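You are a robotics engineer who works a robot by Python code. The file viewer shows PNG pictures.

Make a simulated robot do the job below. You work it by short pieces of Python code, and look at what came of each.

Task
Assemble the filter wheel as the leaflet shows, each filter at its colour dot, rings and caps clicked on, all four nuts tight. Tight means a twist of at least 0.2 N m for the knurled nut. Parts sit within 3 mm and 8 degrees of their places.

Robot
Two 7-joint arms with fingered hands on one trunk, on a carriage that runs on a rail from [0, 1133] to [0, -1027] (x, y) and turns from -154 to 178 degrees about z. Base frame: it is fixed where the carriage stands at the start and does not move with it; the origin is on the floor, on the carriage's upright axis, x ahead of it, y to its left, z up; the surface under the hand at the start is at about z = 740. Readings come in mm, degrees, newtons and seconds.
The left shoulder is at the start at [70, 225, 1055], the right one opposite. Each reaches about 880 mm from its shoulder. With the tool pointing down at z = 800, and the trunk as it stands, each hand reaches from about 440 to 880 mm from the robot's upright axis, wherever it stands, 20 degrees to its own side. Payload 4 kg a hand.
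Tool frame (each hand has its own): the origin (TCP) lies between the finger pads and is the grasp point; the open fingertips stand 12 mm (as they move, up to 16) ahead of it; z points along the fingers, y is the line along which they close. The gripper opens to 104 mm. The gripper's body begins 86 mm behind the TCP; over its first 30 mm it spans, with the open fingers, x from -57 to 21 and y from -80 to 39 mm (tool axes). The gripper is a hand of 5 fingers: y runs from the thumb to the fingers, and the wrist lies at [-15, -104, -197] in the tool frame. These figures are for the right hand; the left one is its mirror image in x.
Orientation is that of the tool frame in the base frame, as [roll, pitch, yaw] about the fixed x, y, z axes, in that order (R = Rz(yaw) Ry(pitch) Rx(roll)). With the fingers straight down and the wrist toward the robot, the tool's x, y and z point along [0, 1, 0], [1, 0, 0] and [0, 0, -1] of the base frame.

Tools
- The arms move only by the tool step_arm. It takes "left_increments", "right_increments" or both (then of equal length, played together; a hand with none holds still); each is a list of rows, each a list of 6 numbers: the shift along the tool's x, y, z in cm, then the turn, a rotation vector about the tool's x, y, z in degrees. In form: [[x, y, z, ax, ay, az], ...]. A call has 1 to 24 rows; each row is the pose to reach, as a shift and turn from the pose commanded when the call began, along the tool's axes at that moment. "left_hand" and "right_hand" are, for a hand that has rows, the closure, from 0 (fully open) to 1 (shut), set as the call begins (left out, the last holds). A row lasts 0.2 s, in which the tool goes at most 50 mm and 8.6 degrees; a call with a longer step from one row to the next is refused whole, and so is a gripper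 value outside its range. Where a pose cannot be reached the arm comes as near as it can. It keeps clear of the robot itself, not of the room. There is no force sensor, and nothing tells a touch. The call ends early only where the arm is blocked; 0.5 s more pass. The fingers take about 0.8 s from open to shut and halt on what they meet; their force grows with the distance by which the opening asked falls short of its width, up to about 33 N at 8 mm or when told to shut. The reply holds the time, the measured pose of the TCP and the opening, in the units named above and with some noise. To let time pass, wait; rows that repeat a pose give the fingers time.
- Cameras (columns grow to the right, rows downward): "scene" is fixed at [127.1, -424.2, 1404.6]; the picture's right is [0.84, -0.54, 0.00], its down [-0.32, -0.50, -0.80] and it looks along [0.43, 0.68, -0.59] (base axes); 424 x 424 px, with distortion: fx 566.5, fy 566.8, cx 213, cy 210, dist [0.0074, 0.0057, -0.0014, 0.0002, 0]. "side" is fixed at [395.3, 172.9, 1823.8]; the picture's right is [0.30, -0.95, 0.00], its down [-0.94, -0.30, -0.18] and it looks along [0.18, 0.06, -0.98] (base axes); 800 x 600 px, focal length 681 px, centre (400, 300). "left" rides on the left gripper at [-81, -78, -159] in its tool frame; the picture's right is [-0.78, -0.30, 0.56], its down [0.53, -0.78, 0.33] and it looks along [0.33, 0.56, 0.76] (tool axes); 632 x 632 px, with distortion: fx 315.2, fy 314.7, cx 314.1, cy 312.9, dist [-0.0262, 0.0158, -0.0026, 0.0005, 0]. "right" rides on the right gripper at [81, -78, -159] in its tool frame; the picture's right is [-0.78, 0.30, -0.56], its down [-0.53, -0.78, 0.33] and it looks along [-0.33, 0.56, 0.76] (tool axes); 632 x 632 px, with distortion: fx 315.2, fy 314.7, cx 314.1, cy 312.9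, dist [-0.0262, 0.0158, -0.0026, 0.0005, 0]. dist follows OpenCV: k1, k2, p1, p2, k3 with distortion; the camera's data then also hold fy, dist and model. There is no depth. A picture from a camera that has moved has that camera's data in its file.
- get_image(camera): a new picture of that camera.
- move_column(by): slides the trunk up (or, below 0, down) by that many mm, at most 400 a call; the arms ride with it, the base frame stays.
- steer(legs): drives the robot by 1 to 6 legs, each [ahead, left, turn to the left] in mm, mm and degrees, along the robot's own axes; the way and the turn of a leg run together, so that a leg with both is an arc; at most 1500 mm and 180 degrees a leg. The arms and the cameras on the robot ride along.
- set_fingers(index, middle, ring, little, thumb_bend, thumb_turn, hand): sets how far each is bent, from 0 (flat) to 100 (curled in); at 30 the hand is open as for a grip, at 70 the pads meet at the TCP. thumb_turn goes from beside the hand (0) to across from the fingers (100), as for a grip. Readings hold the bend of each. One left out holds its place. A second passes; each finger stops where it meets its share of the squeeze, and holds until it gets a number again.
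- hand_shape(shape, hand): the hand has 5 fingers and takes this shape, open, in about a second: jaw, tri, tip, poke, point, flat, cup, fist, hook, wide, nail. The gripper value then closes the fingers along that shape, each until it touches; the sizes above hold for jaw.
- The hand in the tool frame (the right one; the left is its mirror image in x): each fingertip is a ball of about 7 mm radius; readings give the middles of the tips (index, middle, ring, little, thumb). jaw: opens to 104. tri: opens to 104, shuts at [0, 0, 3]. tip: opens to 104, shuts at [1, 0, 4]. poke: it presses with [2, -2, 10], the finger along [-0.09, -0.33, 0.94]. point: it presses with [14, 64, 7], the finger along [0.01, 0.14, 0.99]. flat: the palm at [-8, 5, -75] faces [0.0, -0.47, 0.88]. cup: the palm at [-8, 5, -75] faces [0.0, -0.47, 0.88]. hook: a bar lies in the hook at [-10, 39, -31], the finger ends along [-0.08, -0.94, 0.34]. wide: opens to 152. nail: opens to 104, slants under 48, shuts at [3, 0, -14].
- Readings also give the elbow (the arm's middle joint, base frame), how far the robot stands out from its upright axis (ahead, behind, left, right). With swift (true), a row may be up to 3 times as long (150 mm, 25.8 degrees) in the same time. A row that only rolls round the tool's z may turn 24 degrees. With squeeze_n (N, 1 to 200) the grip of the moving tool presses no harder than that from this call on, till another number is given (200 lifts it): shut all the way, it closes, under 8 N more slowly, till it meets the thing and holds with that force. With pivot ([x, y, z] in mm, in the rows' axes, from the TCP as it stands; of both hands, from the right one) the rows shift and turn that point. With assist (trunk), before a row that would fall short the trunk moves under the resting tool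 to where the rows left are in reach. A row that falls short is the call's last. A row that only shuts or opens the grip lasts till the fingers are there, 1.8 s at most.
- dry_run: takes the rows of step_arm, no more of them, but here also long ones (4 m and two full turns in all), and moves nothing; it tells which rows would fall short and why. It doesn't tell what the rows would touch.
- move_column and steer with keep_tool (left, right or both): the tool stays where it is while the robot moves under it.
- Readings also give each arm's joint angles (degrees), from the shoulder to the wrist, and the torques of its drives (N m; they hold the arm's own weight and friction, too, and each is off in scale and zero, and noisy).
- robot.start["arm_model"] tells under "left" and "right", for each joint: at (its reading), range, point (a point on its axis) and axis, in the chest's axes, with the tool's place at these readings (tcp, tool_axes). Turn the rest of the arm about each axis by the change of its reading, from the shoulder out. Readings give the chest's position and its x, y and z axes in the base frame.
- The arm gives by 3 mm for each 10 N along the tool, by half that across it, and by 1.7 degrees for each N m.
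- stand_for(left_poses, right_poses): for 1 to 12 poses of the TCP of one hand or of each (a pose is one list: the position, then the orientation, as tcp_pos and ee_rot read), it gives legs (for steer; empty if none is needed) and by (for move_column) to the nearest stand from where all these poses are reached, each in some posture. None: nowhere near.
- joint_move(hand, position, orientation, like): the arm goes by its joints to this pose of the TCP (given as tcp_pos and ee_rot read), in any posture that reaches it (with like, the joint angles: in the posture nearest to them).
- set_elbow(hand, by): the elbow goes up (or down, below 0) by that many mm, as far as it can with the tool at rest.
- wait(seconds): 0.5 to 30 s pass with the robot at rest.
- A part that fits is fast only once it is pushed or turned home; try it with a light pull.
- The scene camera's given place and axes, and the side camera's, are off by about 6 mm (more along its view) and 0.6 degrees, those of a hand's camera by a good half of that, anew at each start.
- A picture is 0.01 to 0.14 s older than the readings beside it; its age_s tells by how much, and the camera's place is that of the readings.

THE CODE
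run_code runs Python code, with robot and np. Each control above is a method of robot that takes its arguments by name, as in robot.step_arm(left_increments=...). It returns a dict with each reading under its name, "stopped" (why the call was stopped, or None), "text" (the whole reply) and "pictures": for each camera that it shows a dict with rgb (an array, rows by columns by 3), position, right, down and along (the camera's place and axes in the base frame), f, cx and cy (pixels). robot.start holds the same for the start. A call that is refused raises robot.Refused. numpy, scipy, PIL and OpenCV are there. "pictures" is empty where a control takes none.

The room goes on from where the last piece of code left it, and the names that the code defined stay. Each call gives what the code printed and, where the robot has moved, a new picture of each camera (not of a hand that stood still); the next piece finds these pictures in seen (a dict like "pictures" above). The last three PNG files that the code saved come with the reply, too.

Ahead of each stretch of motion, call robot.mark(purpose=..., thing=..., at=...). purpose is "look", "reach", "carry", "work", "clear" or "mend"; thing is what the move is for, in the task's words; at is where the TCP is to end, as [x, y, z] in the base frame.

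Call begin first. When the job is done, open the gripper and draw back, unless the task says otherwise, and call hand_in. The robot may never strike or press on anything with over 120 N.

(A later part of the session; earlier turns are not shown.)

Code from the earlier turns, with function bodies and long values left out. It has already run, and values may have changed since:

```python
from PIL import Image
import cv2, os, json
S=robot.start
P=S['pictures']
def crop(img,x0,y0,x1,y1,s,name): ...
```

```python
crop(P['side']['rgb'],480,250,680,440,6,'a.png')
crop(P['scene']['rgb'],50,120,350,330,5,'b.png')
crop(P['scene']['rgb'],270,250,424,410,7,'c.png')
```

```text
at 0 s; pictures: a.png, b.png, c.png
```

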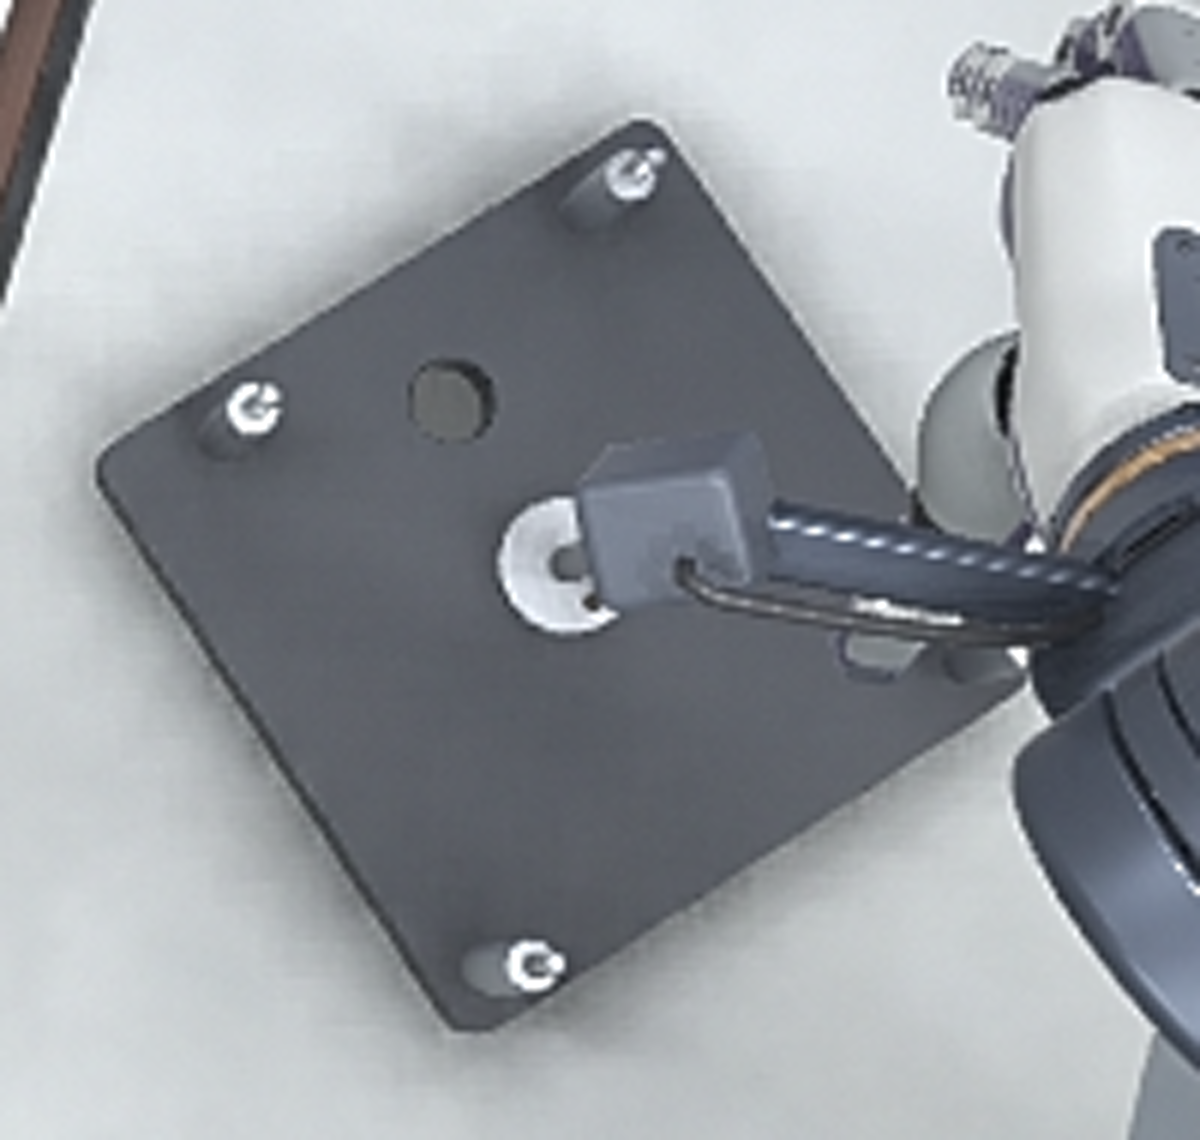

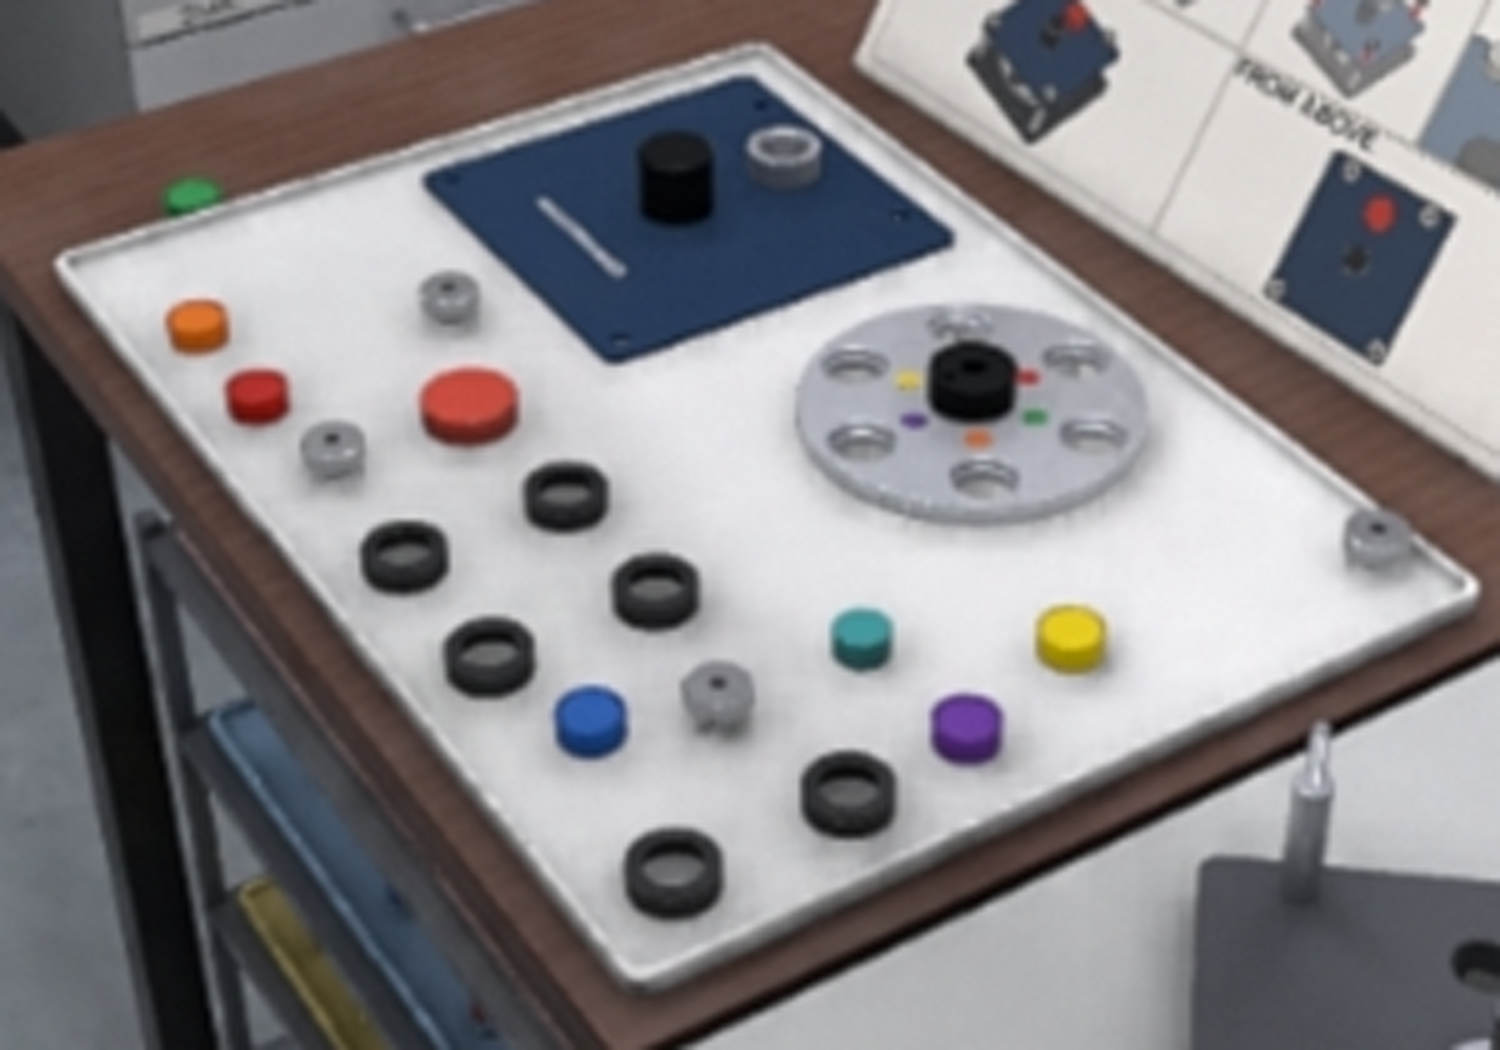

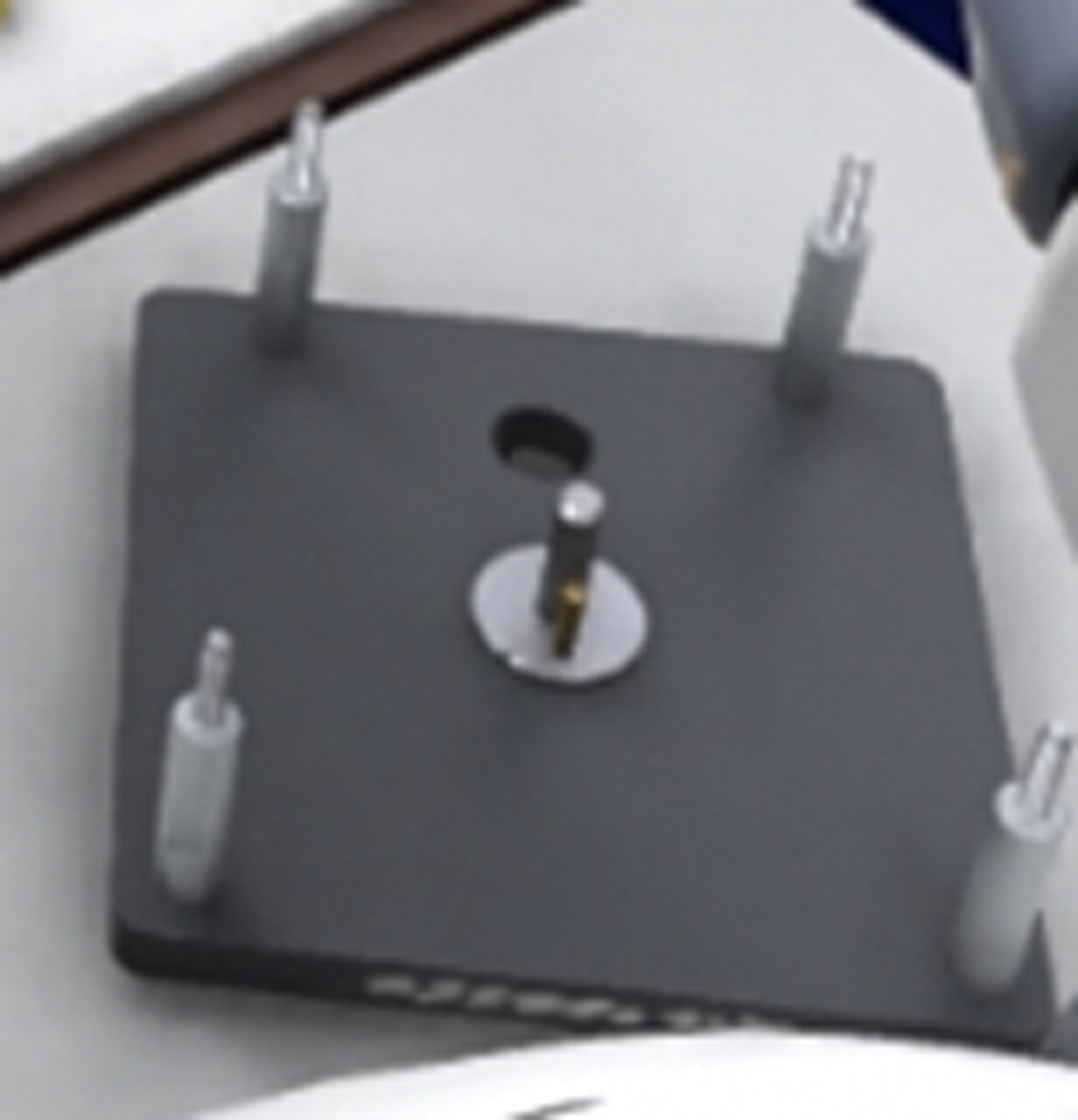

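```python
lib = r'''
import numpy as np, cv2, pickle
from PIL import Image
from scipy.spatial.transform import Rotation as Rot
from scipy.optimize import least_squares
from scipy.ndimage import map_coordinates, gaussian_filter
np.set_printoptions(precision=2,suppress=True,linewidth=160)
def rpy(e): return Rot.from_euler('xyz',e,degrees=True).as_matrix()
def torpy(R): return Rot.from_matrix(R).as_euler('xyz',degrees=True)
def rv(v): return Rot.from_rotvec(np.radians(v)).as_matrix()
def torv(R): return np.degrees(Rot.from_matrix(R).as_rotvec())
def ortho(R):
    u,s,vt=np.linalg.svd(R); return u@vt
class Cam:
    def __init__(s,p,name=None):
        s.name=name; s.rgb=p['rgb']; s.p0=np.array(p['position'],float)
        s.R0=ortho(np.stack([p['right'],p['down'],p['along']],1))
        s.fx=p['f']; s.fy=p.get('fy',p['f']); s.cx=p['cx']; s.cy=p['cy']
        s.dist=np.array(p.get('dist',np.zeros(5)),float)
        s.set(np.zeros(6))
    def set(s,d):
        s.p=s.p0+s.R0@d[:3]; s.R=s.R0@rv(d[3:6]); return s
    def proj(s,X):
        X=np.asarray(X,float); Y=(X-s.p)@s.R
        x=Y[...,0]/Y[...,2]; y=Y[...,1]/Y[...,2]
        k1,k2,p1,p2,k3=s.dist; r2=x*x+y*y; f=1+k1*r2+k2*r2*r2+k3*r2**3
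        xd=x*f+2*p1*x*y+p2*(r2+2*x*x); yd=y*f+p1*(r2+2*y*y)+2*p2*x*y
        return np.stack([s.fx*xd+s.cx,s.fy*yd+s.cy],-1)
    def ray(s,uv):
        uv=np.asarray(uv,float)
        xd=(uv[...,0]-s.cx)/s.fx; yd=(uv[...,1]-s.cy)/s.fy; x=xd.copy(); y=yd.copy()
        k1,k2,p1,p2,k3=s.dist
        for i in range(8):
            r2=x*x+y*y; f=1+k1*r2+k2*r2*r2+k3*r2**3
            x=(xd-(2*p1*x*y+p2*(r2+2*x*x)))/f; y=(yd-(p1*(r2+2*y*y)+2*p2*x*y))/f
        d=np.stack([x,y,np.ones_like(x)],-1)@s.R.T
        return d/np.linalg.norm(d,axis=-1,keepdims=True)
    def atz(s,uv,z):
        d=s.ray(uv); t=(z-s.p[2])/d[...,2]; return s.p+d*np.asarray(t)[...,None]
def tri(obs):
    A=np.zeros((3,3)); b=np.zeros(3)
    for c,uv in obs:
        d=c.ray(uv); M=np.eye(3)-np.outer(d,d); A+=M; b+=M@c.p
    X=np.linalg.solve(A,b)
    return X,[np.round(c.proj(X)-np.array(uv),1) for c,uv in obs]
def crop(img,x0,y0,x1,y1,s,name=None,gamma=1):
    a=img[y0:y1,x0:x1]
    if gamma!=1: a=(255*(a/255.)**gamma)
    a=np.clip(a,0,255).astype(np.uint8)
    a=cv2.resize(a,None,fx=s,fy=s,interpolation=cv2.INTER_CUBIC)
    if name: Image.fromarray(a).save(name)
    return a
def uc(p,x0,y0,s): return np.array([x0+(p[0]+.5)/s-.5,y0+(p[1]+.5)/s-.5])
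'''
open('lib.py','w').write(lib); exec(lib)
C0={k:Cam(v,k) for k,v in P.items()}
sd={k:uc(v,120,120,4) for k,v in dict(yellow=(1249,658),purple=(1252,811),teal=(1107,776),blue=(994,1013),nA=(1061,917),nB=(526,884),nC=(1385,376),redcap=(579,746),R1=(755,791),R2=(917,842),R3=(698,953),R4=(862,1005),R5=(1225,940),R6=(1174,1105),green=(63,659),hub=(967,425),dr=(990,376),dg=(1035,424),do=(1014,486),dp=(947,499),dy=(903,452),db=(923,388),h1=(437,132),h2=(700,212),h3=(618,564),port=(541,212),knob=(486,324)).items()}
lf={k:uc(v,260,150,4) for k,v in dict(yellow=(1056,365),purple=(1244,449),teal=(1063,565),blue=(1257,863),nA=(1197,711),nB=(666,1162),nC=(879,117),nD=(385,1013),redcap=(588,998),R1=(771,893),R2=(965,791),R3=(889,1085),R4=(1111,985),R5=(1399,563),red=(548,1251),dg=(665,428),do=(700,476),dp=(662,537),dy=(593,546),db=(560,497),h1=(123,706),h2=(308,575),h3=(477,835),h4=(181,1006),port=(211,672),knob=(231,765),hub=(618,470),orange=(405,1315)).items()}
sc={k:uc(v,50,120,5) for k,v in dict(yellow=(1071,628),purple=(967,717),teal=(862,630),blue=(591,711),nA=(718,683),nB=(332,439),nC=(1377,528),nD=(450,287),redcap=(469,394),R1=(566,486),R2=(655,581),R3=(404,546),R4=(490,646),R5=(848,783),R6=(673,861),red=(257,388),orange=(197,317),green=(192,194),hub=(971,367),dr=(1028,378),dg=(1035,417),do=(978,439),dp=(914,421),dy=(909,380),h1=(762,105),h2=(900,214),h3=(620,341),h4=(453,178),port=(784,147),knob=(676,152)).items()}
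sd.update({k:uc(v,480,250,6) for k,v in dict(p1=(253,407),p2=(632,175),p4=(534,966),hole=(452,402),disc=(567,565)).items()})
rt={k:uc(v,60,310,5) for k,v in dict(p1=(283,301),p2=(808,137),p4=(449,1094),s1=(292,279),s2=(836,110),s4=(466,1119),hole=(564,345),disc=(644,542),axle=(682,530),pin=(683,583)).items()}
rt['nC']=np.array([89.,226.])
sc.update({k:uc(v,270,250,7) for k,v in dict(p1=(298,186),p2=(838,236),p3=(1030,808),p4=(206,717),s1=(310,105),s2=(856,163),s3=(1058,730),s4=(219,638),hole=(542,443),disc=(559,613),axle=(581,502),pin=(573,594)).items()})
OB={'side':sd,'left':lf,'scene':sc,'right':rt}
keys=sorted(set().union(*[set(v) for v in OB.values()]))
X0={}
for k in keys:
    o=[(C0[c],OB[c][k]) for c in OB if k in OB[c]]
    if len(o)>1:
        X,r=tri(o); X0[k]=X; print(k,X,[c.name for c,_ in o],r)
```

```text
R1 [519.35 359.72 746.54] ['side', 'left', 'scene'] [array([ 4. , -0.5]), array([-1.4,  6. ]), array([ 1.4, -1.2])]
R2 [519.24 290.95 747.53] ['side', 'left', 'scene'] [array([ 4.2, -0.4]), array([-1.3,  6.6]), array([ 1.5, -1.7])]
R3 [450.87 360.09 745.21] ['side', 'left', 'scene'] [array([ 4. , -0.3]), array([-2.1,  6.6]), array([ 1.7, -0.9])]
R4 [451.   290.91 746.61] ['side', 'left', 'scene'] [array([ 4.3, -0.2]), array([-2.1,  7. ]), array([ 1.6, -1.4])]
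R5 [519.15 161.82 749.68] ['side', 'left', 'scene'] [array([ 4.6, -0.4]), array([-1.3,  7.9]), array([ 1.4, -2.6])]
R6 [450.02 167.88 738.65] ['side', 'scene'] [array([ 0.4, -0.5]), array([-0.6,  0.1])]
axle [602.27 -64.21 792.26] ['scene', 'right'] [array([ 3.1, -0.4]), array([-3.8,  2. ])]
blue [463.98 240.28 748.03] ['side', 'left', 'scene'] [array([ 4.4, -0.3]), array([-1.7,  7.4]), array([ 1.5, -1.7])]
db [683.69 344.22 787.74] ['side', 'left'] [array([1.9, 1.3]), array([-2.4,  0.6])]
dg [697.88 299.41 749.6 ] ['side', 'left', 'scene'] [array([ 4.2, -0.6]), array([-0.1,  5.6]), array([ 1. , -2.5])]
disc [605.13 -58.81 750.18] ['side', 'scene', 'right'] [array([5.6, 1.1]), array([0.8, 0.1]), array([-8., -2.])]
do [670.4  299.48 749.37] ['side', 'left', 'scene'] [array([ 4.2, -0.6]), array([-0.2,  5.8]), array([ 1.1, -2.5])]
dp [657.13 323.98 748.19] ['side', 'left', 'scene'] [array([ 4.2, -0.6]), array([-0.3,  5.9]), array([ 1.3, -2.3])]
dr [713.56 330.6  737.79] ['side', 'scene'] [array([ 0.7, -0.6]), array([-0.7,  0.1])]
dy [670.44 347.48 748.95] ['side', 'left', 'scene'] [array([ 4.1, -0.7]), array([-0.2,  5.6]), array([ 1.2, -2.2])]
green [483.86 654.03 735.96] ['side', 'scene'] [array([ 0.2, -0.2]), array([-0.2,  0. ])]
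h1 [745.81 581.37 740.34] ['side', 'left', 'scene'] [array([ 3.6, -0.9]), array([-0.3,  4.3]), array([ 1.1, -1.5])]
h2 [744.79 463.18 742.72] ['side', 'left', 'scene'] [array([ 3.6, -0.7]), array([0.1, 4.7]), array([ 1.2, -2. ])]
h3 [592.81 446.17 738.21] ['side', 'left', 'scene'] [array([ 3.7, -1. ]), array([-0.6,  5.8]), array([ 1.7, -1.4])]
h4 [593.83 597.56 739.47] ['left', 'scene'] [array([0.6, 3.4]), array([ 2.4, -0.8])]
hole [639.29 -18.78 745.66] ['side', 'scene', 'right'] [array([5.3, 0.8]), array([0.9, 0.6]), array([-8.1, -2.4])]
hub [684.11 323.51 764.8 ] ['side', 'left', 'scene'] [array([ 4.1, -0.1]), array([-0.5,  5.8]), array([ 1.4, -2.5])]
knob [665.46 523.24 768.43] ['side', 'left', 'scene'] [array([ 3.6, -1. ]), array([-0.4,  4.9]), array([ 1.2, -1.4])]
nA [507.57 226.42 751.56] ['side', 'left', 'scene'] [array([ 4.4, -0.2]), array([-1.5,  7.4]), array([ 1.6, -2.2])]
nB [456.48 435.08 745.54] ['side', 'left', 'scene'] [array([ 3.7, -0.8]), array([-1.8,  6.4]), array([ 1.7, -0.4])]
nC [761.03 165.49 750.58] ['side', 'left', 'scene', 'right'] [array([ 6.1, -0.1]), array([2. , 5.8]), array([ 2.2, -0.9]), array([-7.3, -6.4])]
nD [545.84 504.31 748.28] ['left', 'scene'] [array([0.7, 3.7]), array([ 2.6, -0.8])]
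orange [446.76 542.63 745.47] ['left', 'scene'] [array([0. , 3.9]), array([ 2.5, -0.1])]
p1 [611.62  38.13 791.6 ] ['side', 'scene', 'right'] [array([4.8, 1.1]), array([1.3, 1.3]), array([-10.3,  -3.6])]
p2 [698.64 -38.9  795.99] ['side', 'scene', 'right'] [array([5.6, 1.2]), array([1., 0.]), array([-7.6, -2.6])]
p4 [496.85 -66.97 795.78] ['side', 'scene', 'right'] [array([5.6, 1.2]), array([1.3, 0.2]), array([-11.,  -1.])]
pin [594.59 -73.02 777.37] ['scene', 'right'] [array([ 3.1, -0.3]), array([-3.8,  2. ])]
port [721.39 522.48 754.79] ['side', 'left', 'scene'] [array([ 3.8, -0.9]), array([-0.1,  4.9]), array([ 1.2, -1.8])]
purple [571.4 167.  750.6] ['side', 'left', 'scene'] [array([ 4.5, -0.4]), array([-1. ,  7.2]), array([ 1.1, -2.7])]
red [447.35 482.32 745.13] ['left', 'scene'] [array([0.3, 4.1]), array([ 2.6, -0.2])]
redcap [515.59 433.49 746.51] ['side', 'left', 'scene'] [array([ 3.8, -0.9]), array([-1.4,  5.9]), array([ 1.5, -0.8])]
s1 [606.76  30.34 826.95] ['scene', 'right'] [array([ 3., -0.]), array([-5.4,  1.8])]
s2 [693.44 -44.41 826.33] ['scene', 'right'] [array([ 2.5, -0.8]), array([-3. ,  1.6])]
s4 [496.01 -71.87 823.93] ['scene', 'right'] [array([3.3, 0.2]), array([-5.4,  3.3])]
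teal [567.59 226.32 749.41] ['side', 'left', 'scene'] [array([ 4.5, -0.4]), array([-0.9,  7.1]), array([ 1.3, -2.5])]
yellow [630.51 186.51 750.47] ['side', 'left', 'scene'] [array([ 4.5, -0.3]), array([-0.8,  6.5]), array([ 0.9, -2.7])]
at 0 s; pictures: none, as the robot has not moved
```

```python
names=['side','scene','left','right']
ks=[k for k in X0]
groups=[['R1','R2','R3','R4','R5','R6'],['yellow','purple','blue','red','orange'],['nA','nB','nC','nD'],['dg','do','dp','dy','db','dr'],['h1','h2','h3','h4'],['p1','p2','p4'],['s1','s2','s4']]
def res(x):
    r=[]
    for i,n in enumerate(names):
        d=x[6*i:6*i+6]; C0[n].set(d)
        sg=np.array([4,4,7,.4,.4,.4]) if i<2 else np.array([2.3,2.3,3.5,.25,.25,.25])
        r+=list(d/sg)
    X={k:x[24+3*i:27+3*i] for i,k in enumerate(ks)}
    for n in names:
        for k in OB[n]:
            if k in X: r+=list((C0[n].proj(X[k])-OB[n][k])/0.4)
    for g in groups:
        z=np.array([X[k][2] for k in g]); r+=list((z-z.mean())/0.2)
    for a,b in (('p1','s1'),('p2','s2'),('p4','s4'),('disc','axle')):
        r+=list((X[a]-X[b])[:2]/0.2)
    return np.array(r)
x0=np.concatenate([np.zeros(24)]+[X0[k] for k in ks])
so=least_squares(res,x0,loss='soft_l1'); res(so.x)
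cov=np.linalg.inv(so.jac.T@so.jac); sd_=np.sqrt(np.diag(cov))
for i,n in enumerate(names): print(n,so.x[6*i:6*i+6],sd_[6*i:6*i+6])
X1={k:so.x[24+3*i:27+3*i] for i,k in enumerate(ks)}
for i,k in enumerate(ks): print(k,X1[k],sd_[24+3*i:27+3*i],[np.round(C0[n].proj(X1[k])-OB[n][k],1) for n in names if k in OB[n]])
D0={n:so.x[6*i:6*i+6].copy() for i,n in enumerate(names)}
```

```text
side [ 2.91  1.49 -2.93  0.12  0.54 -0.01] [4.21 3.58 4.75 0.22 0.24 0.2 ]
scene [ 2.92 -0.68 -1.54  0.07  0.24 -0.06] [3.3  3.23 4.72 0.15 0.17 0.16]
left [ 2.36  1.6   1.67 -0.17  0.19  0.29] [2.91 2.42 3.05 0.2  0.2  0.2 ]
right [-0.32 -3.5  -4.55  0.19 -0.14  0.31] [1.96 3.18 3.29 0.25 0.23 0.23]
R1 [520.74 353.03 749.46] [3.24 3.36 4.83] [array([-0.1,  0.1]), array([-0.2,  0.1]), array([-0.1, -0.3])]
R2 [520.86 284.92 749.45] [3.18 3.03 4.83] [array([-0.1,  0.1]), array([-0., -0.]), array([ 0. , -0.2])]
R3 [452.5  353.14 749.46] [3.06 3.34 4.83] [array([0. , 0.2]), array([0.1, 0. ]), array([-0.1, -0. ])]
R4 [452.66 284.83 749.45] [3.01 3.01 4.82] [array([0. , 0.2]), array([-0., -0.]), array([-0.1, -0.1])]
R5 [521.17 156.18 749.47] [3.14 2.66 4.82] [array([ 0.1, -0.1]), array([0., 0.]), array([0. , 0.1])]
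R6 [452.78 156.15 749.46] [2.97 2.65 4.82] [array([-0.1,  0.1]), array([ 0.1, -0. ])]
axle [608.24 -62.67 788.82] [3.46 2.8  4.59] [array([ 0.1, -0. ]), array([-0.1,  0. ])]
blue [465.74 234.68 749.71] [3.01 2.83 4.86] [array([-0.1, -0.1]), array([-0.1, -0. ]), array([ 0.1, -0.1])]
db [701.08 342.15 748.64] [4.09 3.42 5.01] [array([ 0., -0.]), array([0., 0.])]
dg [700.56 293.53 748.64] [4.03 3.19 5.01] [array([ 0. , -0.1]), array([-0.1,  0. ]), array([ 0.1, -0. ])]
disc [608.24 -62.66 754.45] [3.47 2.8  4.84] [array([ 0., -0.]), array([-0.2,  0. ]), array([ 0.1, -0. ])]
do [672.91 293.6  748.64] [3.87 3.16 5.01] [array([ 0. , -0.1]), array([-0.,  0.]), array([0.1, 0.1])]
dp [659.18 317.86 748.63] [3.81 3.26 5.01] [array([ 0., -0.]), array([ 0. , -0.2]), array([0.1, 0.1])]
dr [714.43 317.31 748.63] [4.14 3.35 5.01] [array([ 0.1, -0. ]), array([-0.1, -0.1])]
dy [672.77 341.47 748.65] [3.91 3.39 5.01] [array([-0. , -0.2]), array([-0. ,  0.1]), array([0.1, 0. ])]
green [487.45 637.16 745.89] [3.58 5.4  5.42] [array([-0.1,  0.1]), array([ 0.1, -0. ])]
h1 [746.89 573.17 742.54] [4.69 5.   5.33] [array([0.1, 0. ]), array([-0.2,  0.1]), array([-0.2, -0.2])]
h2 [747.15 456.71 742.56] [4.55 4.18 5.33] [array([-0.2, -0.1]), array([0. , 0.2]), array([ 0.1, -0.1])]
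h3 [593.72 438.18 742.54] [3.65 3.93 5.33] [array([-0. , -0.1]), array([ 0.2, -0.4]), array([0.3, 0.2])]
h4 [594.16 592.01 742.55] [3.89 5.12 5.33] [array([0.1, 0. ]), array([-0.,  0.])]
hole [642.2  -22.68 751.11] [3.65 2.76 4.91] [array([-0. , -0.2]), array([-0.2,  0. ]), array([0.1, 0.1])]
hub [686.66 317.53 764.19] [4.   3.27 5.01] [array([0. , 0.3]), array([ 0.3, -0. ]), array([-0.2,  0.1])]
knob [666.33 515.14 771.26] [4.1  4.47 5.19] [array([ 0.1, -0. ]), array([-0.2,  0.1]), array([-0. , -0.1])]
nA [509.47 220.7  752.05] [3.1  2.79 4.89] [array([0. , 0.1]), array([0.2, 0.1]), array([-0.1,  0.1])]
nB [457.98 426.53 752.03] [3.14 3.77 4.9 ] [array([ 0.1, -0.1]), array([ 0.2, -0.2]), array([0. , 0.2])]
nC [763.03 162.45 752.04] [4.33 2.87 4.9 ] [array([-0.1, -0.1]), array([-0. ,  0.2]), array([0.2, 0.1]), array([ 0. , -0.2])]
nD [546.11 499.46 752.02] [3.49 4.33 4.9 ] [array([-0. , -0.2]), array([ 0.1, -0. ])]
orange [447.83 537.08 749.73] [3.27 4.58 4.86] [array([0.1, 0.3]), array([-0.1,  0. ])]
p1 [613.48  33.75 799.91] [3.43 2.59 4.46] [array([0.1, 0.3]), array([ 0.1, -0.3]), array([ 0., -0.])]
p2 [701.96 -42.78 799.95] [3.9  2.79 4.46] [array([-0.1,  0. ]), array([ 0., -0.]), array([-0.3, -0. ])]
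p4 [499.71 -70.53 799.95] [3.04 2.72 4.46] [array([-0.1, -0.1]), array([0.1, 0. ]), array([-0.1,  0. ])]
pin [600.41 -71.55 773.91] [3.44 2.83 4.7 ] [array([ 0.1, -0. ]), array([-0.1,  0. ])]
port [722.77 514.99 756.46] [4.47 4.55 5.36] [array([ 0.1, -0.1]), array([-0.1, -0.1]), array([0. , 0.1])]
purple [573.58 161.2  749.73] [3.32 2.69 4.86] [array([ 0., -0.]), array([-0.1,  0.2]), array([-0.1, -0. ])]
red [448.32 477.54 749.71] [3.19 4.14 4.86] [array([ 0. , -0.1]), array([0., 0.])]
redcap [516.7  425.49 751.38] [3.3  3.79 5.09] [array([ 0.1, -0.1]), array([-0.1,  0. ]), array([-0.,  0.])]
s1 [613.49  33.73 822.5 ] [3.43 2.59 4.31] [array([0. , 0.5]), array([-0.2, -0.2])]
s2 [701.93 -42.74 822.43] [3.9  2.79 4.31] [array([ 0.2, -0.4]), array([0.2, 0.2])]
s4 [499.7  -70.48 822.48] [3.04 2.72 4.3 ] [array([-0.2,  0.1]), array([ 0.2, -0. ])]
teal [569.62 220.52 749.51] [3.33 2.82 4.93] [array([ 0.2, -0. ]), array([ 0. , -0.1]), array([-0. ,  0.2])]
yellow [632.79 180.59 749.71] [3.61 2.77 4.86] [array([0.1, 0.1]), array([-0.3,  0. ]), array([-0.1, -0.3])]
at 0 s; pictures: none, as the robot has not moved
```

```python
import time
for i in range(4):
    r=robot.get_image(camera='left')
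    print(list(r.keys()) if i==0 else '', r.get('left_tcp_pos'), r.get('left_ee_rot'), r['pictures']['left']['position'], np.round(r['pictures']['left']['along'],4).tolist())
print(r['text'])
Rl=rpy(S['left_ee_rot']); pl=np.array(S['left_tcp_pos'])
def Ryaw(a): return rpy([180,0,90+a])
def row(p0,R0,p,R): return list(R0.T@(np.array(p)-p0)/10)+list(torv(R0.T@R))
r=robot.dry_run(left_increments=[row(pl,Rl,[686,317,760],Ryaw(-25)),row(pl,Rl,[686,317,860],Ryaw(-25)),row(pl,Rl,[608,-63,860],Ryaw(25)),row(pl,Rl,[608,-63,780],Ryaw(25))])
print(r)
```

```text
['stopped', 'text', 'taken', 'pictures'] None None [ 407.1  313.  1207.6] [0.5552, 0.3346, -0.7614]
 None None [ 407.1  313.  1207.6] [0.5552, 0.3346, -0.7614]
 None None [ 407.1  313.  1207.6] [0.5552, 0.3346, -0.7614]
 None None [ 407.1  313.  1207.6] [0.5552, 0.3346, -0.7614]
taken
{'stopped': None, 'text': 'left hand would fall short: row 3, 4 (row 3: the arm would meet the other arm; short by 44.0 mm and 6.0 degrees; another posture of the arm reaches the last pose; with assist the robot looks for a place from which the rows are in reach)\nleft fingertips at the last pose, as now bent (base frame): [[662.0, -45.0, 777.0], [656.0, -29.0, 776.0], [650.0, -13.0, 780.0], [641.0, -1.0, 799.0], [554.0, -89.0, 778.0]]', 'left hand would fall short': 'row 3, 4 (row 3: the arm would meet the other arm; short by 44.0 mm and 6.0 degrees; another posture of the arm reaches the last pose; with assist the robot looks for a place from which the rows are in reach)', 'left fingertips at the last pose, as now bent (base frame)': [[662.0, -45.0, 777.0], [656.0, -29.0, 776.0], [650.0, -13.0, 780.0], [641.0, -1.0, 799.0], [554.0, -89.0, 778.0]], 'pictures': {}}
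at 0 s; pictures: scene, side
```

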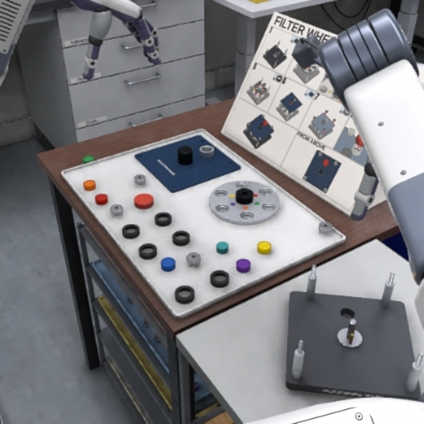

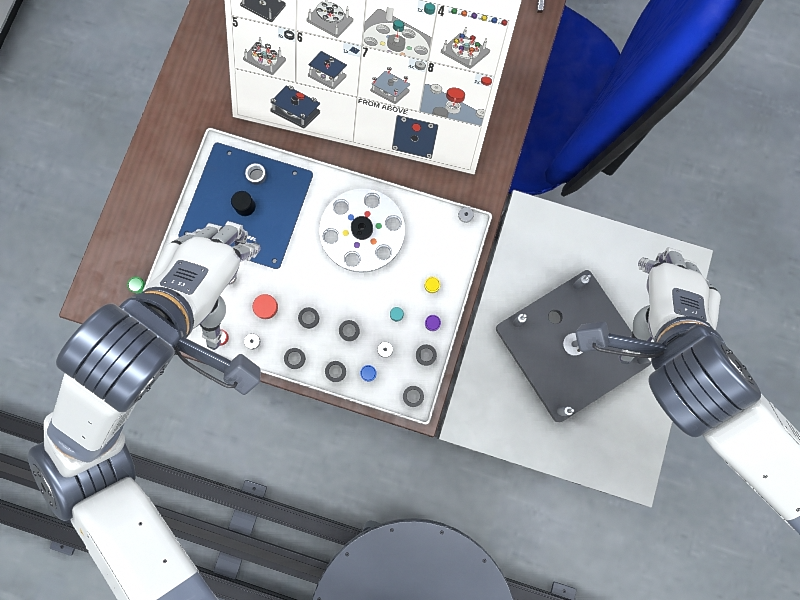

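```python
AM=S['arm_model']
def fk(hand,q,chest=np.array([0.7,0,1054.8]),Rc=np.eye(3),pts=False):
    m=AM[hand]; R=np.eye(3); t=np.zeros(3); PP=[]; AX=[]
    for i in range(7):
        a=np.array(m['axis'][i]); a/=np.linalg.norm(a); p=np.array(m['point'][i])
        PP.append(Rc@(R@p+t)+chest); AX.append(Rc@R@a)
        Ri=rv(a*(q[i]-m['at'][i])); t=t+R@(p-Ri@p); R=R@Ri
    p=Rc@(R@np.array(m['tcp'])+t)+chest; Rt=Rc@R@ortho(np.array(m['tool_axes']).T)
    return (p,Rt,np.array(PP),np.array(AX)) if pts else (p,Rt)
def ik(hand,p,R,q0,chest=np.array([0.7,0,1054.8]),it=60):
    lo,hi=np.array(AM[hand]['range']).T; q=np.array(q0,float)
    for _ in range(it):
        pp,RR,PP,AX=fk(hand,q,chest,pts=True)
        e=np.r_[(p-pp)/200,np.radians(torv(R@RR.T))]
        if np.linalg.norm(e)<1e-4: break
        J=np.vstack([np.cross(AX,pp-PP).T/200,AX.T]); w=np.ones(7)
        for _2 in range(3):
            Jw=J*w; dq=np.degrees(w*(Jw.T@np.linalg.solve(Jw@Jw.T+1e-4*np.eye(6),e)))
            bad=((q+dq>hi)&(q>=hi-1e-6))|((q+dq<lo)&(q<=lo+1e-6))
            if not bad.any(): break
            w[bad]=0
        dq*=min(1,15/np.abs(dq).max()); q=np.clip(q+dq,lo,hi)
    return q,np.linalg.norm(e)
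for dz in (0,150):
  for cy in (0,-150):
    ch=np.array([0.7,cy,1054.8+dz]); print('dz',dz,'cy',cy)
    for nm,p in dict(p1=[613,34,808],p2=[702,-43,808],p3=[600,-171,808],p4=[500,-70,808],R6=[452,156,745],green=[487,637,745],nC=[763,162,745],hub=[686,317,757]).items():
        p=np.array(p,float); q=np.array(AM['left']['at'])
        p0=np.array([486,394,1048.])+[0,cy,dz]
        for s in np.linspace(0,1,10): q,e=ik('left',p0+(p-p0)*s,Ryaw(0),q,ch)
        out=[]
        for sg in (-1,1):
            qq=q.copy(); a=0
            while a<200:
                qq,e2=ik('left',p,Ryaw(sg*(a+10)),qq,ch)
                if e2>1e-3: break
                a+=10
            out.append(sg*a)
        print(nm,round(e,4),q.round(0),out)
```

```text
dz 0 cy 0
p1 0.0001 [ 54.  14. -51.  95.  22. -95.  51.] [-150, 120]
p2 0.0 [ 65.  -2. -53.  62.  21. -82.  47.] [-80, 50]
p3 0.0 [ 65. -14. -64.  67.  19. -91.  64.] [-110, 30]
p4 0.0 [  57.    5.  -66.  105.   21. -108.   71.] [-200, 100]
R6 0.0001 [ 24.  37. -40. 132.  18. -97.  52.] [-200, 80]
green 0.0 [  6.  54.  25.  77.  62. -73. -26.] [-70, 170]
nC 0.0 [ 59.  14. -41.  56.  26. -67.  26.] [-50, 60]
hub 0.0 [ 45.  34. -28.  80.  36. -73.  17.] [-80, 110]
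dz 0 cy -150
p1 0.0 [ 46.  31. -37. 103.  30. -91.  38.] [-190, 150]
p2 0.0001 [ 58.  16. -44.  78.  26. -84.  37.] [-90, 90]
p3 0.0001 [ 57.   8. -55.  92.  20. -97.  56.] [-140, 110]
p4 0.0001 [  45.   25.  -50.  122.   23. -107.   58.] [-200, 120]
R6 0.0 [  1.  49.  -5. 130.  34. -82.  32.] [-200, 110]
green 0.038 [ 52.  61.   1.  19.  65. -70. -63.] [0, 120]
nC 0.0 [ 57.  25. -32.  54.  35. -64.   9.] [-40, 70]
hub 0.0 [ 46.  41. -18.  64.  46. -68.  -5.] [-50, 110]
dz 150 cy 0
p1 0.0 [ 40.  13. -52.  85.  10. -77.  50.] [-120, 100]
p2 0.0 [ 54.  -5. -54.  49.  12. -64.  48.] [-60, 30]
p3 0.0 [ 51. -15. -66.  55.   7. -75.  65.] [-90, 20]
p4 0.0 [ 37.   5. -66.  96.   3. -91.  66.] [-200, 60]
R6 0.0 [  6.  32. -39. 116.   2. -73.  48.] [-200, 110]
green 0.0 [  7.  46.  17.  61.  62. -56. -40.] [-40, 140]
nC 0.0 [ 54.   6. -40.  32.  22. -44.  21.] [-20, 30]
hub 0.0 [ 36.  28. -28.  65.  30. -54.  13.] [-60, 90]
dz 150 cy -150
p1 0.0001 [ 31.  28. -37.  93.  19. -72.  36.] [-130, 140]
p2 0.0 [ 46.  13. -45.  67.  17. -66.  37.] [-80, 70]
p3 0.0 [ 42.   7. -57.  82.   8. -80.  55.] [-120, 90]
p4 0.0 [ 26.  24. -51. 112.   6. -86.  54.] [-200, 80]
R6 0.0 [ -9.  38. -10. 114.  20. -60.  26.] [-200, 200]
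green 0.3972 [ 48.  53.   3.   2.  72. -61. -81.] [0, 0]
nC 0.0 [ 55.  16. -30.  26.  36. -40.  -2.] [-10, 40]
hub 0.0 [ 41.  33. -18.  45.  46. -49. -15.] [-20, 80]
at 0 s; pictures: none, as the robot has not moved
```

```python
lib2=r'''
def Ryaw(a): return rpy([180,0,90+a])
def yawof(R): return np.degrees(np.arctan2(R[1,1],R[0,1]))
def row(p0,R0,p,R): return [float(v) for v in list(R0.T@(np.array(p)-p0)/10)+list(torv(R0.T@R))]
def dense(p0,R0,wps,rad=40):
    W=[np.r_[p0,0,0,0]]+[np.r_[np.array(p,float),torv(R@R0.T)] for p,R in wps]
    W=np.array(W); out=[W[0]]
    for i in range(1,len(W)-1):
        la=np.linalg.norm(W[i,:3]-W[i-1,:3])+1e-9; lb=np.linalg.norm(W[i+1,:3]-W[i,:3])+1e-9
        rr=rad[i-1] if np.ndim(rad) else rad
        a=W[i]+(W[i-1]-W[i])*min(rr/la,0.5 if i>1 else 0.7); b=W[i]+(W[i+1]-W[i])*min(rr/lb,0.5 if i<len(W)-2 else 0.7)
        out+=list(np.linspace(out[-1],a,30)[1:])
        out+=[(1-t)**2*a+2*t*(1-t)*W[i]+t*t*b for t in np.linspace(0,1,30)[1:]]
    out+=list(np.linspace(out[-1],W[-1],30)[1:])
    return np.array(out)
def plan(hand,wps,v=44,w=7.8,rad=40,n=None,ease=(1.5,2.0)):
    p0,R0=CMD[hand]; D=dense(p0,R0,wps,rad); d=np.diff(D,axis=0)
    s=np.r_[0,np.cumsum(np.maximum(np.linalg.norm(d[:,:3],axis=1)/v,np.linalg.norm(d[:,3:],axis=1)/w)+1e-9)]
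    L=s[-1]
    def prof(N):
        t=np.arange(N)+.5; u=np.minimum(1,np.minimum(t/ease[0],(N-t)/ease[1])); return u
    N=1
    while prof(N).sum()<L: N+=1
    if n: N=max(N,n)
    u=np.cumsum(prof(N)); u=u/u[-1]*L
    Q=np.stack([np.interp(u,s,D[:,k]) for k in range(6)],1)
    return [(q[:3],rv(q[3:])@R0) for q in Q]
def rows(hand,poses):
    p0,R0=CMD[hand]; return [row(p0,R0,p,R) for p,R in poses]
def dry(left=None,right=None):
    kw={}
    if left: kw['left_increments']=rows('left',left)
    if right: kw['right_increments']=rows('right',right)
    return robot.dry_run(**kw)['text']
def note(r):
    global RD
    RD=r; LOG.append({k:v for k,v in r.items() if k not in('pictures',)}|{'cmd':{h:(CMD[h][0].copy(),CMD[h][1].copy()) for h in CMD}})
    return r
def meas(hand='left',r=None):
    r=r or RD; return np.array(r[hand+'_tcp_pos']),rpy(r[hand+'_ee_rot'])
def status(hand='left'):
    p,R=meas(hand); pc,Rc=CMD[hand]
    print(hand,'t',RD['time_s'],'cmd',pc,'yaw %.1f'%yawof(Rc),'meas-cmd',p-pc,'rot',torv(R@Rc.T),'w',RD[hand+'_gripper_width'],'stopped',RD['stopped'])
def go(left=None,right=None,lh=None,rh=None,quiet=False,**kw):
    if left: kw['left_increments']=rows('left',left)
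    if right: kw['right_increments']=rows('right',right)
    if lh is not None: kw['left_hand']=float(lh)
    if rh is not None: kw['right_hand']=float(rh)
    r=robot.step_arm(**kw)
    if left: CMD['left']=(np.array(left[-1][0],float),left[-1][1])
    if right: CMD['right']=(np.array(right[-1][0],float),right[-1][1])
    note(r)
    if not quiet:
        if left: status('left')
        if right: status('right')
    if r['stopped'] or 'short' in r['text']:
        print(r['text']); raise RuntimeError('stopped')
    return r
def snap(name,n=3):
    ps=[robot.get_image(camera=name)['pictures'][name] for i in range(n)]
    p=dict(ps[-1]); p['rgb']=np.mean([q['rgb'].astype(np.float32) for q in ps],0)
    c=Cam(p,name); c.set(DC[name]); c.rd=LOG[-1]; SN.append(c); c.id=len(SN)-1
    return c
def mark(purpose,thing,at): robot.mark(purpose=purpose,thing=thing,at=[float(x) for x in at])
'''
open('lib2.py','w').write(lib2); exec(lib2)
CMD={h:(np.array(S[h+'_tcp_pos']),Ryaw(0)) for h in('left','right')}
LOG=[]; SN=[]; DC={k:v.copy() for k,v in D0.items()}; note(S)
A0={n:snap(n,6) for n in names}
RR=Ryaw(55)@rv([-40,0,0]); print('right z axis',RR[:,2])
pR=np.array([629,-280,805.])
print('cam',pR+RR@[81,-78,-159])
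Rr=plan('right',[([629,-270,960],Ryaw(35)@rv([-25,0,0])),(pR,RR)],rad=80)
Ll=plan('left',[([686.6,317.5,830],Ryaw(-40))],n=len(Rr))
print(len(Rr),len(Ll)); print(dry(Ll,Rr))
for uv in [(512,191),(713,251),(652,506),(440,440)]: print(A0['side'].atz(np.array(uv,float),740))
for uv in [(232,115),(474,173)]: print('leaflet',A0['side'].atz(np.array(uv,float),737))
print(tri([(A0['scene'],uc((322,60),210,0,5)),(A0['left'],uc((38,778),150,0,4))]))
```

```text
right z axis [ 0.37  0.53 -0.77]
cam [ 469.76 -366.21  876.66]
11 11
right hand would fall short: row 7, 8, 9, 10, 11 (row 7: joint 7 at its end (1 is at the shoulder); short by 32.0 mm and 7.0 degrees; another posture of the arm reaches the last pose; with assist the robot looks for a place from which the rows are in reach)
left fingertips at the last pose, as now bent (base frame): [[726.0, 275.0, 827.0], [738.0, 287.0, 826.0], [750.0, 300.0, 830.0], [757.0, 313.0, 849.0], [640.0, 355.0, 828.0]]
right fingertips at the last pose, as now bent (base frame): [[650.0, -239.0, 840.0], [665.0, -248.0, 840.0], [677.0, -260.0, 843.0], [682.0, -280.0, 856.0], [603.0, -317.0, 766.0]]
[828.61  99.77 740.  ]
[ 830.1 -245.5  740. ]
[ 404.44 -244.94  740.  ]
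[400.92  95.49 740.  ]
leaflet [814.55 594.03 737.  ]
leaflet [840.89 169.51 737.  ]
(array([ 958.81,  597.48, 1001.73]), [array([ 0., -0.]), array([0.1, 0. ])])
at 0 s; pictures: scene, side
```

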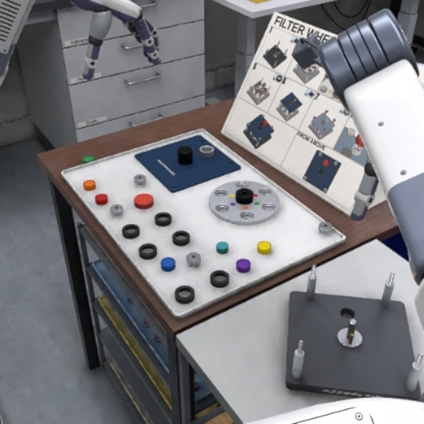

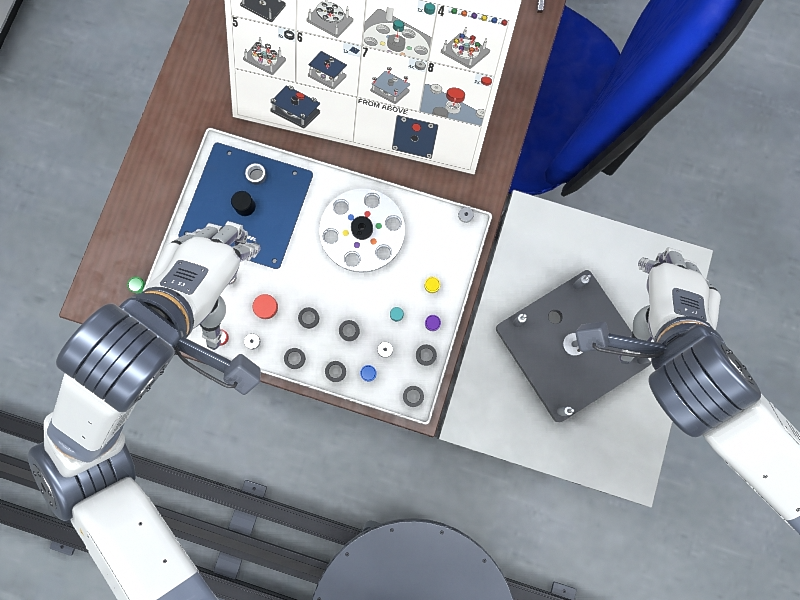

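```python
ax7=np.array([0,.6,.8])
camR=A0['right']; pr,Rr0=meas('right',S)
Tc_R=Rr0.T@camR.R0; Tc_p=Rr0.T@(camR.p0-pr)
import copy
for yaw in (35,45,55,65):
  for pit in (15,30):
    for rol in (-30,-15,0,15,30):
        R=Ryaw(yaw)@rv([-pit,0,0])@rv(ax7*rol)
        p=np.array([635,-280,815.])
        c=copy.copy(camR); c.p=p+R@Tc_p; c.R=R@Tc_R
        uv=c.proj([608,-63,770])
        pl_=plan('right',[([629,-270,960],Ryaw(yaw*.6)@rv([-pit*.6,0,0])@rv(ax7*rol*.6)),(p,R)],rad=80)
        t=dry(None,pl_)
        if 'short' not in t: print(yaw,pit,rol,c.p.round(0),uv.round(0),t[:30])
```

```text
35 15 30 [ 526. -290.  976.] [ 31. 278.] every row is in reach
right fi
35 30 -30 [ 450. -305.  871.] [174. 107.] every row is in reach
right fi
35 30 -15 [ 457. -299.  892.] [115. 140.] every row is in reach
right fi
35 30 0 [ 467. -298.  912.] [ 69. 190.] every row is in reach
right fi
at 0 s; pictures: scene, side
```

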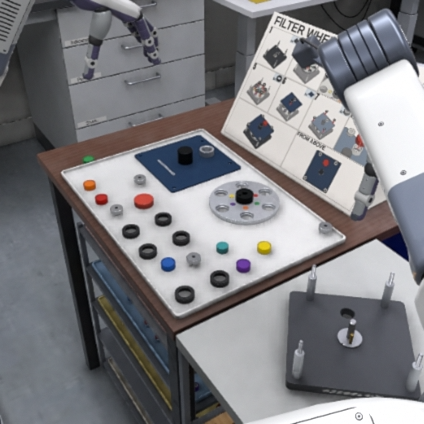

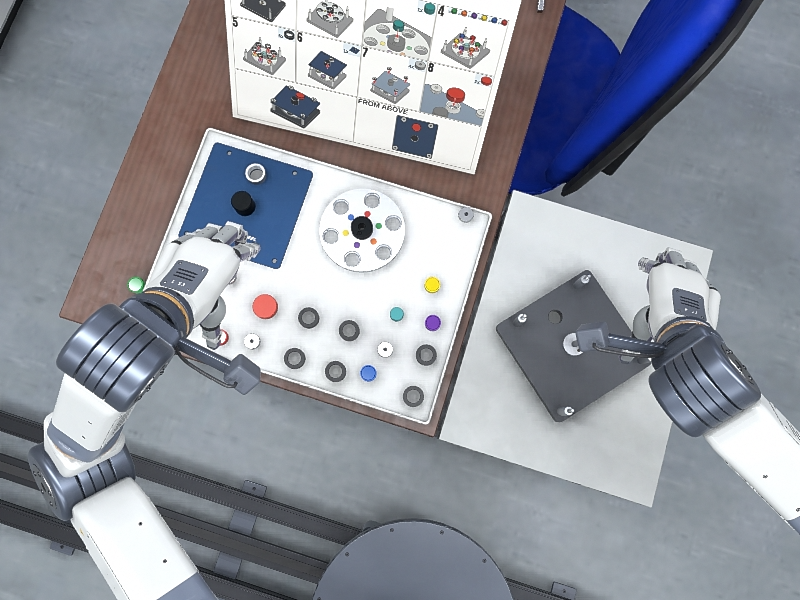

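```python
yaw,pit,rol=35,30,-27
RR=Ryaw(yaw)@rv([-pit,0,0])@rv(ax7*rol); pR=np.array([635,-285,815.])
Rr=plan('right',[([629,-270,960],Ryaw(yaw*.6)@rv([-pit*.6,0,0])@rv(ax7*rol*.6)),(pR,RR)],rad=80)
Ll=plan('left',[([686.6,317.5,815],Ryaw(-40))],n=len(Rr))
t=dry(Ll,Rr); print(len(Rr),len(Ll),t)
assert 'short' not in t
mark('reach','wheel',[686.6,317.5,815])
r=note(robot.hand_shape(shape='tri',hand='left')); print(r['text'])
r=go(Ll,Rr,lh=0.45)
print(r['text'], r['pictures'].keys())
```

```text
10 10 every row is in reach
left fingertips at the last pose, as now bent (base frame): [[726.0, 275.0, 812.0], [738.0, 287.0, 811.0], [750.0, 300.0, 815.0], [757.0, 313.0, 834.0], [640.0, 355.0, 813.0]]
right fingertips at the last pose, as now bent (base frame): [[660.0, -237.0, 835.0], [672.0, -247.0, 841.0], [681.0, -258.0, 852.0], [678.0, -270.0, 872.0], [607.0, -331.0, 789.0]]
time_s: 0.9
left_tcp_pos: [486.4, 394.0, 1048.6]
left_ee_rot: [180.0, 0.0, 90.0]
left_gripper_width: 102.2
left_shape: tri
left_bend: [31.0, 30.0, 92.0, 92.0, 30.0, 97.0]
left_fingertips: [[-8.0, 58.2, 3.4], [8.5, 59.6, 3.8], [25.1, -7.9, -49.8], [36.0, -9.2, -55.6], [-0.9, -58.6, 1.8]]
left_joint angles: [59.2, 57.7, -8.0, 110.7, 66.0, -115.0, 24.0]
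left_joint torques: [11.98, 5.43, 4.29, 0.24, -0.32, 0.8, -0.01]
left_elbow: [238.9, 512.3, 980.3]
right_tcp_pos: [620.5, -71.9, 1012.2]
right_ee_rot: [180.0, 0.0, 90.0]
right_gripper_width: 103.5
right_shape: jaw
right_bend: [30.0, 30.0, 30.0, 30.0, 30.0, 97.0]
right_fingertips: [[5.6, 57.4, 3.2], [-10.9, 58.8, 4.0], [-28.2, 59.0, -0.4], [-42.3, 57.2, -19.4], [0.4, -58.5, 1.6]]
right_joint angles: [98.6, 26.4, -75.3, 91.0, -115.2, 91.5, -119.0]
right_joint torques: [18.64, 0.19, 7.08, -0.37, -0.63, -0.3, 0.08]
right_elbow: [381.0, -358.6, 1108.8]
trunk travel left (down, up): [-550.0, 390.0]
robot x, y, heading: [-0.1, 3.0, -0.1]
stands out: [696.0, 228.0, 1353.0, 1247.0]
chest position: [0.7, 0.0, 1054.8]
chest axes: [[1.0, 0.0, 0.0], [0.0, 1.0, 0.0], [0.0, 0.0, 1.0]]
left t 3.9 cmd [686.6 317.5 815. ] yaw -40.0 meas-cmd [ 0.  -1.7 -0.2] rot [ 0.01 -0.14 -0.1 ] w 56.5 stopped None
right t 3.9 cmd [ 635. -285.  815.] yaw 58.6 meas-cmd [-0.9 -0.4  0.5] rot [ 0.04  0.07 -0.03] w 103.8 stopped None
time_s: 3.9
left_tcp_pos: [686.6, 315.8, 814.8]
left_ee_rot: [179.9, -0.1, 49.9]
left_gripper_width: 56.5
left_shape: tri
left_bend: [48.0, 48.0, 95.0, 96.0, 48.0, 100.0]
left_fingertips: [[-9.4, 34.7, 4.1], [7.3, 34.7, 4.1], [24.9, -7.2, -54.8], [36.8, -7.9, -60.7], [-0.3, -35.1, 2.2]]
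left_joint angles: [56.6, 37.4, -30.6, 66.8, 68.0, -77.5, -30.8]
left_joint torques: [17.73, 4.83, 5.14, 4.37, 0.25, 0.85, 0.05]
left_elbow: [308.2, 422.3, 919.7]
right_tcp_pos: [634.1, -285.4, 815.5]
right_ee_rot: [152.5, 24.6, 136.3]
right_gripper_width: 103.8
right_shape: jaw
right_bend: [30.0, 30.0, 30.0, 30.0, 30.0, 97.0]
right_fingertips: [[5.6, 57.4, 3.2], [-10.9, 58.8, 4.0], [-28.2, 59.0, -0.4], [-42.3, 57.2, -19.4], [0.4, -58.5, 1.6]]
right_joint angles: [102.8, 65.1, -127.7, 99.5, -123.4, -4.2, -173.5]
right_joint torques: [13.76, -2.46, 7.43, -0.47, 0.04, -0.95, 0.14]
right_elbow: [228.8, -528.7, 1082.4]
left joints allow a turn about the tool's z of: [40.0, -160.0]
right joints allow a turn about the tool's z of: [0.0, 0.0]
trunk travel left (down, up): [-550.0, 390.0]
robot x, y, heading: [-0.1, 3.0, -0.1]
stands out: [749.0, 228.0, 1353.0, 1247.0]
chest position: [0.7, -0.4, 1056.8]
chest axes: [[1.0, 0.0, 0.0002], [0.0, 1.0, 0.0], [-0.0002, 0.0, 1.0]] dict_keys([])
at 4 s; pictures: scene, right, left, side
```

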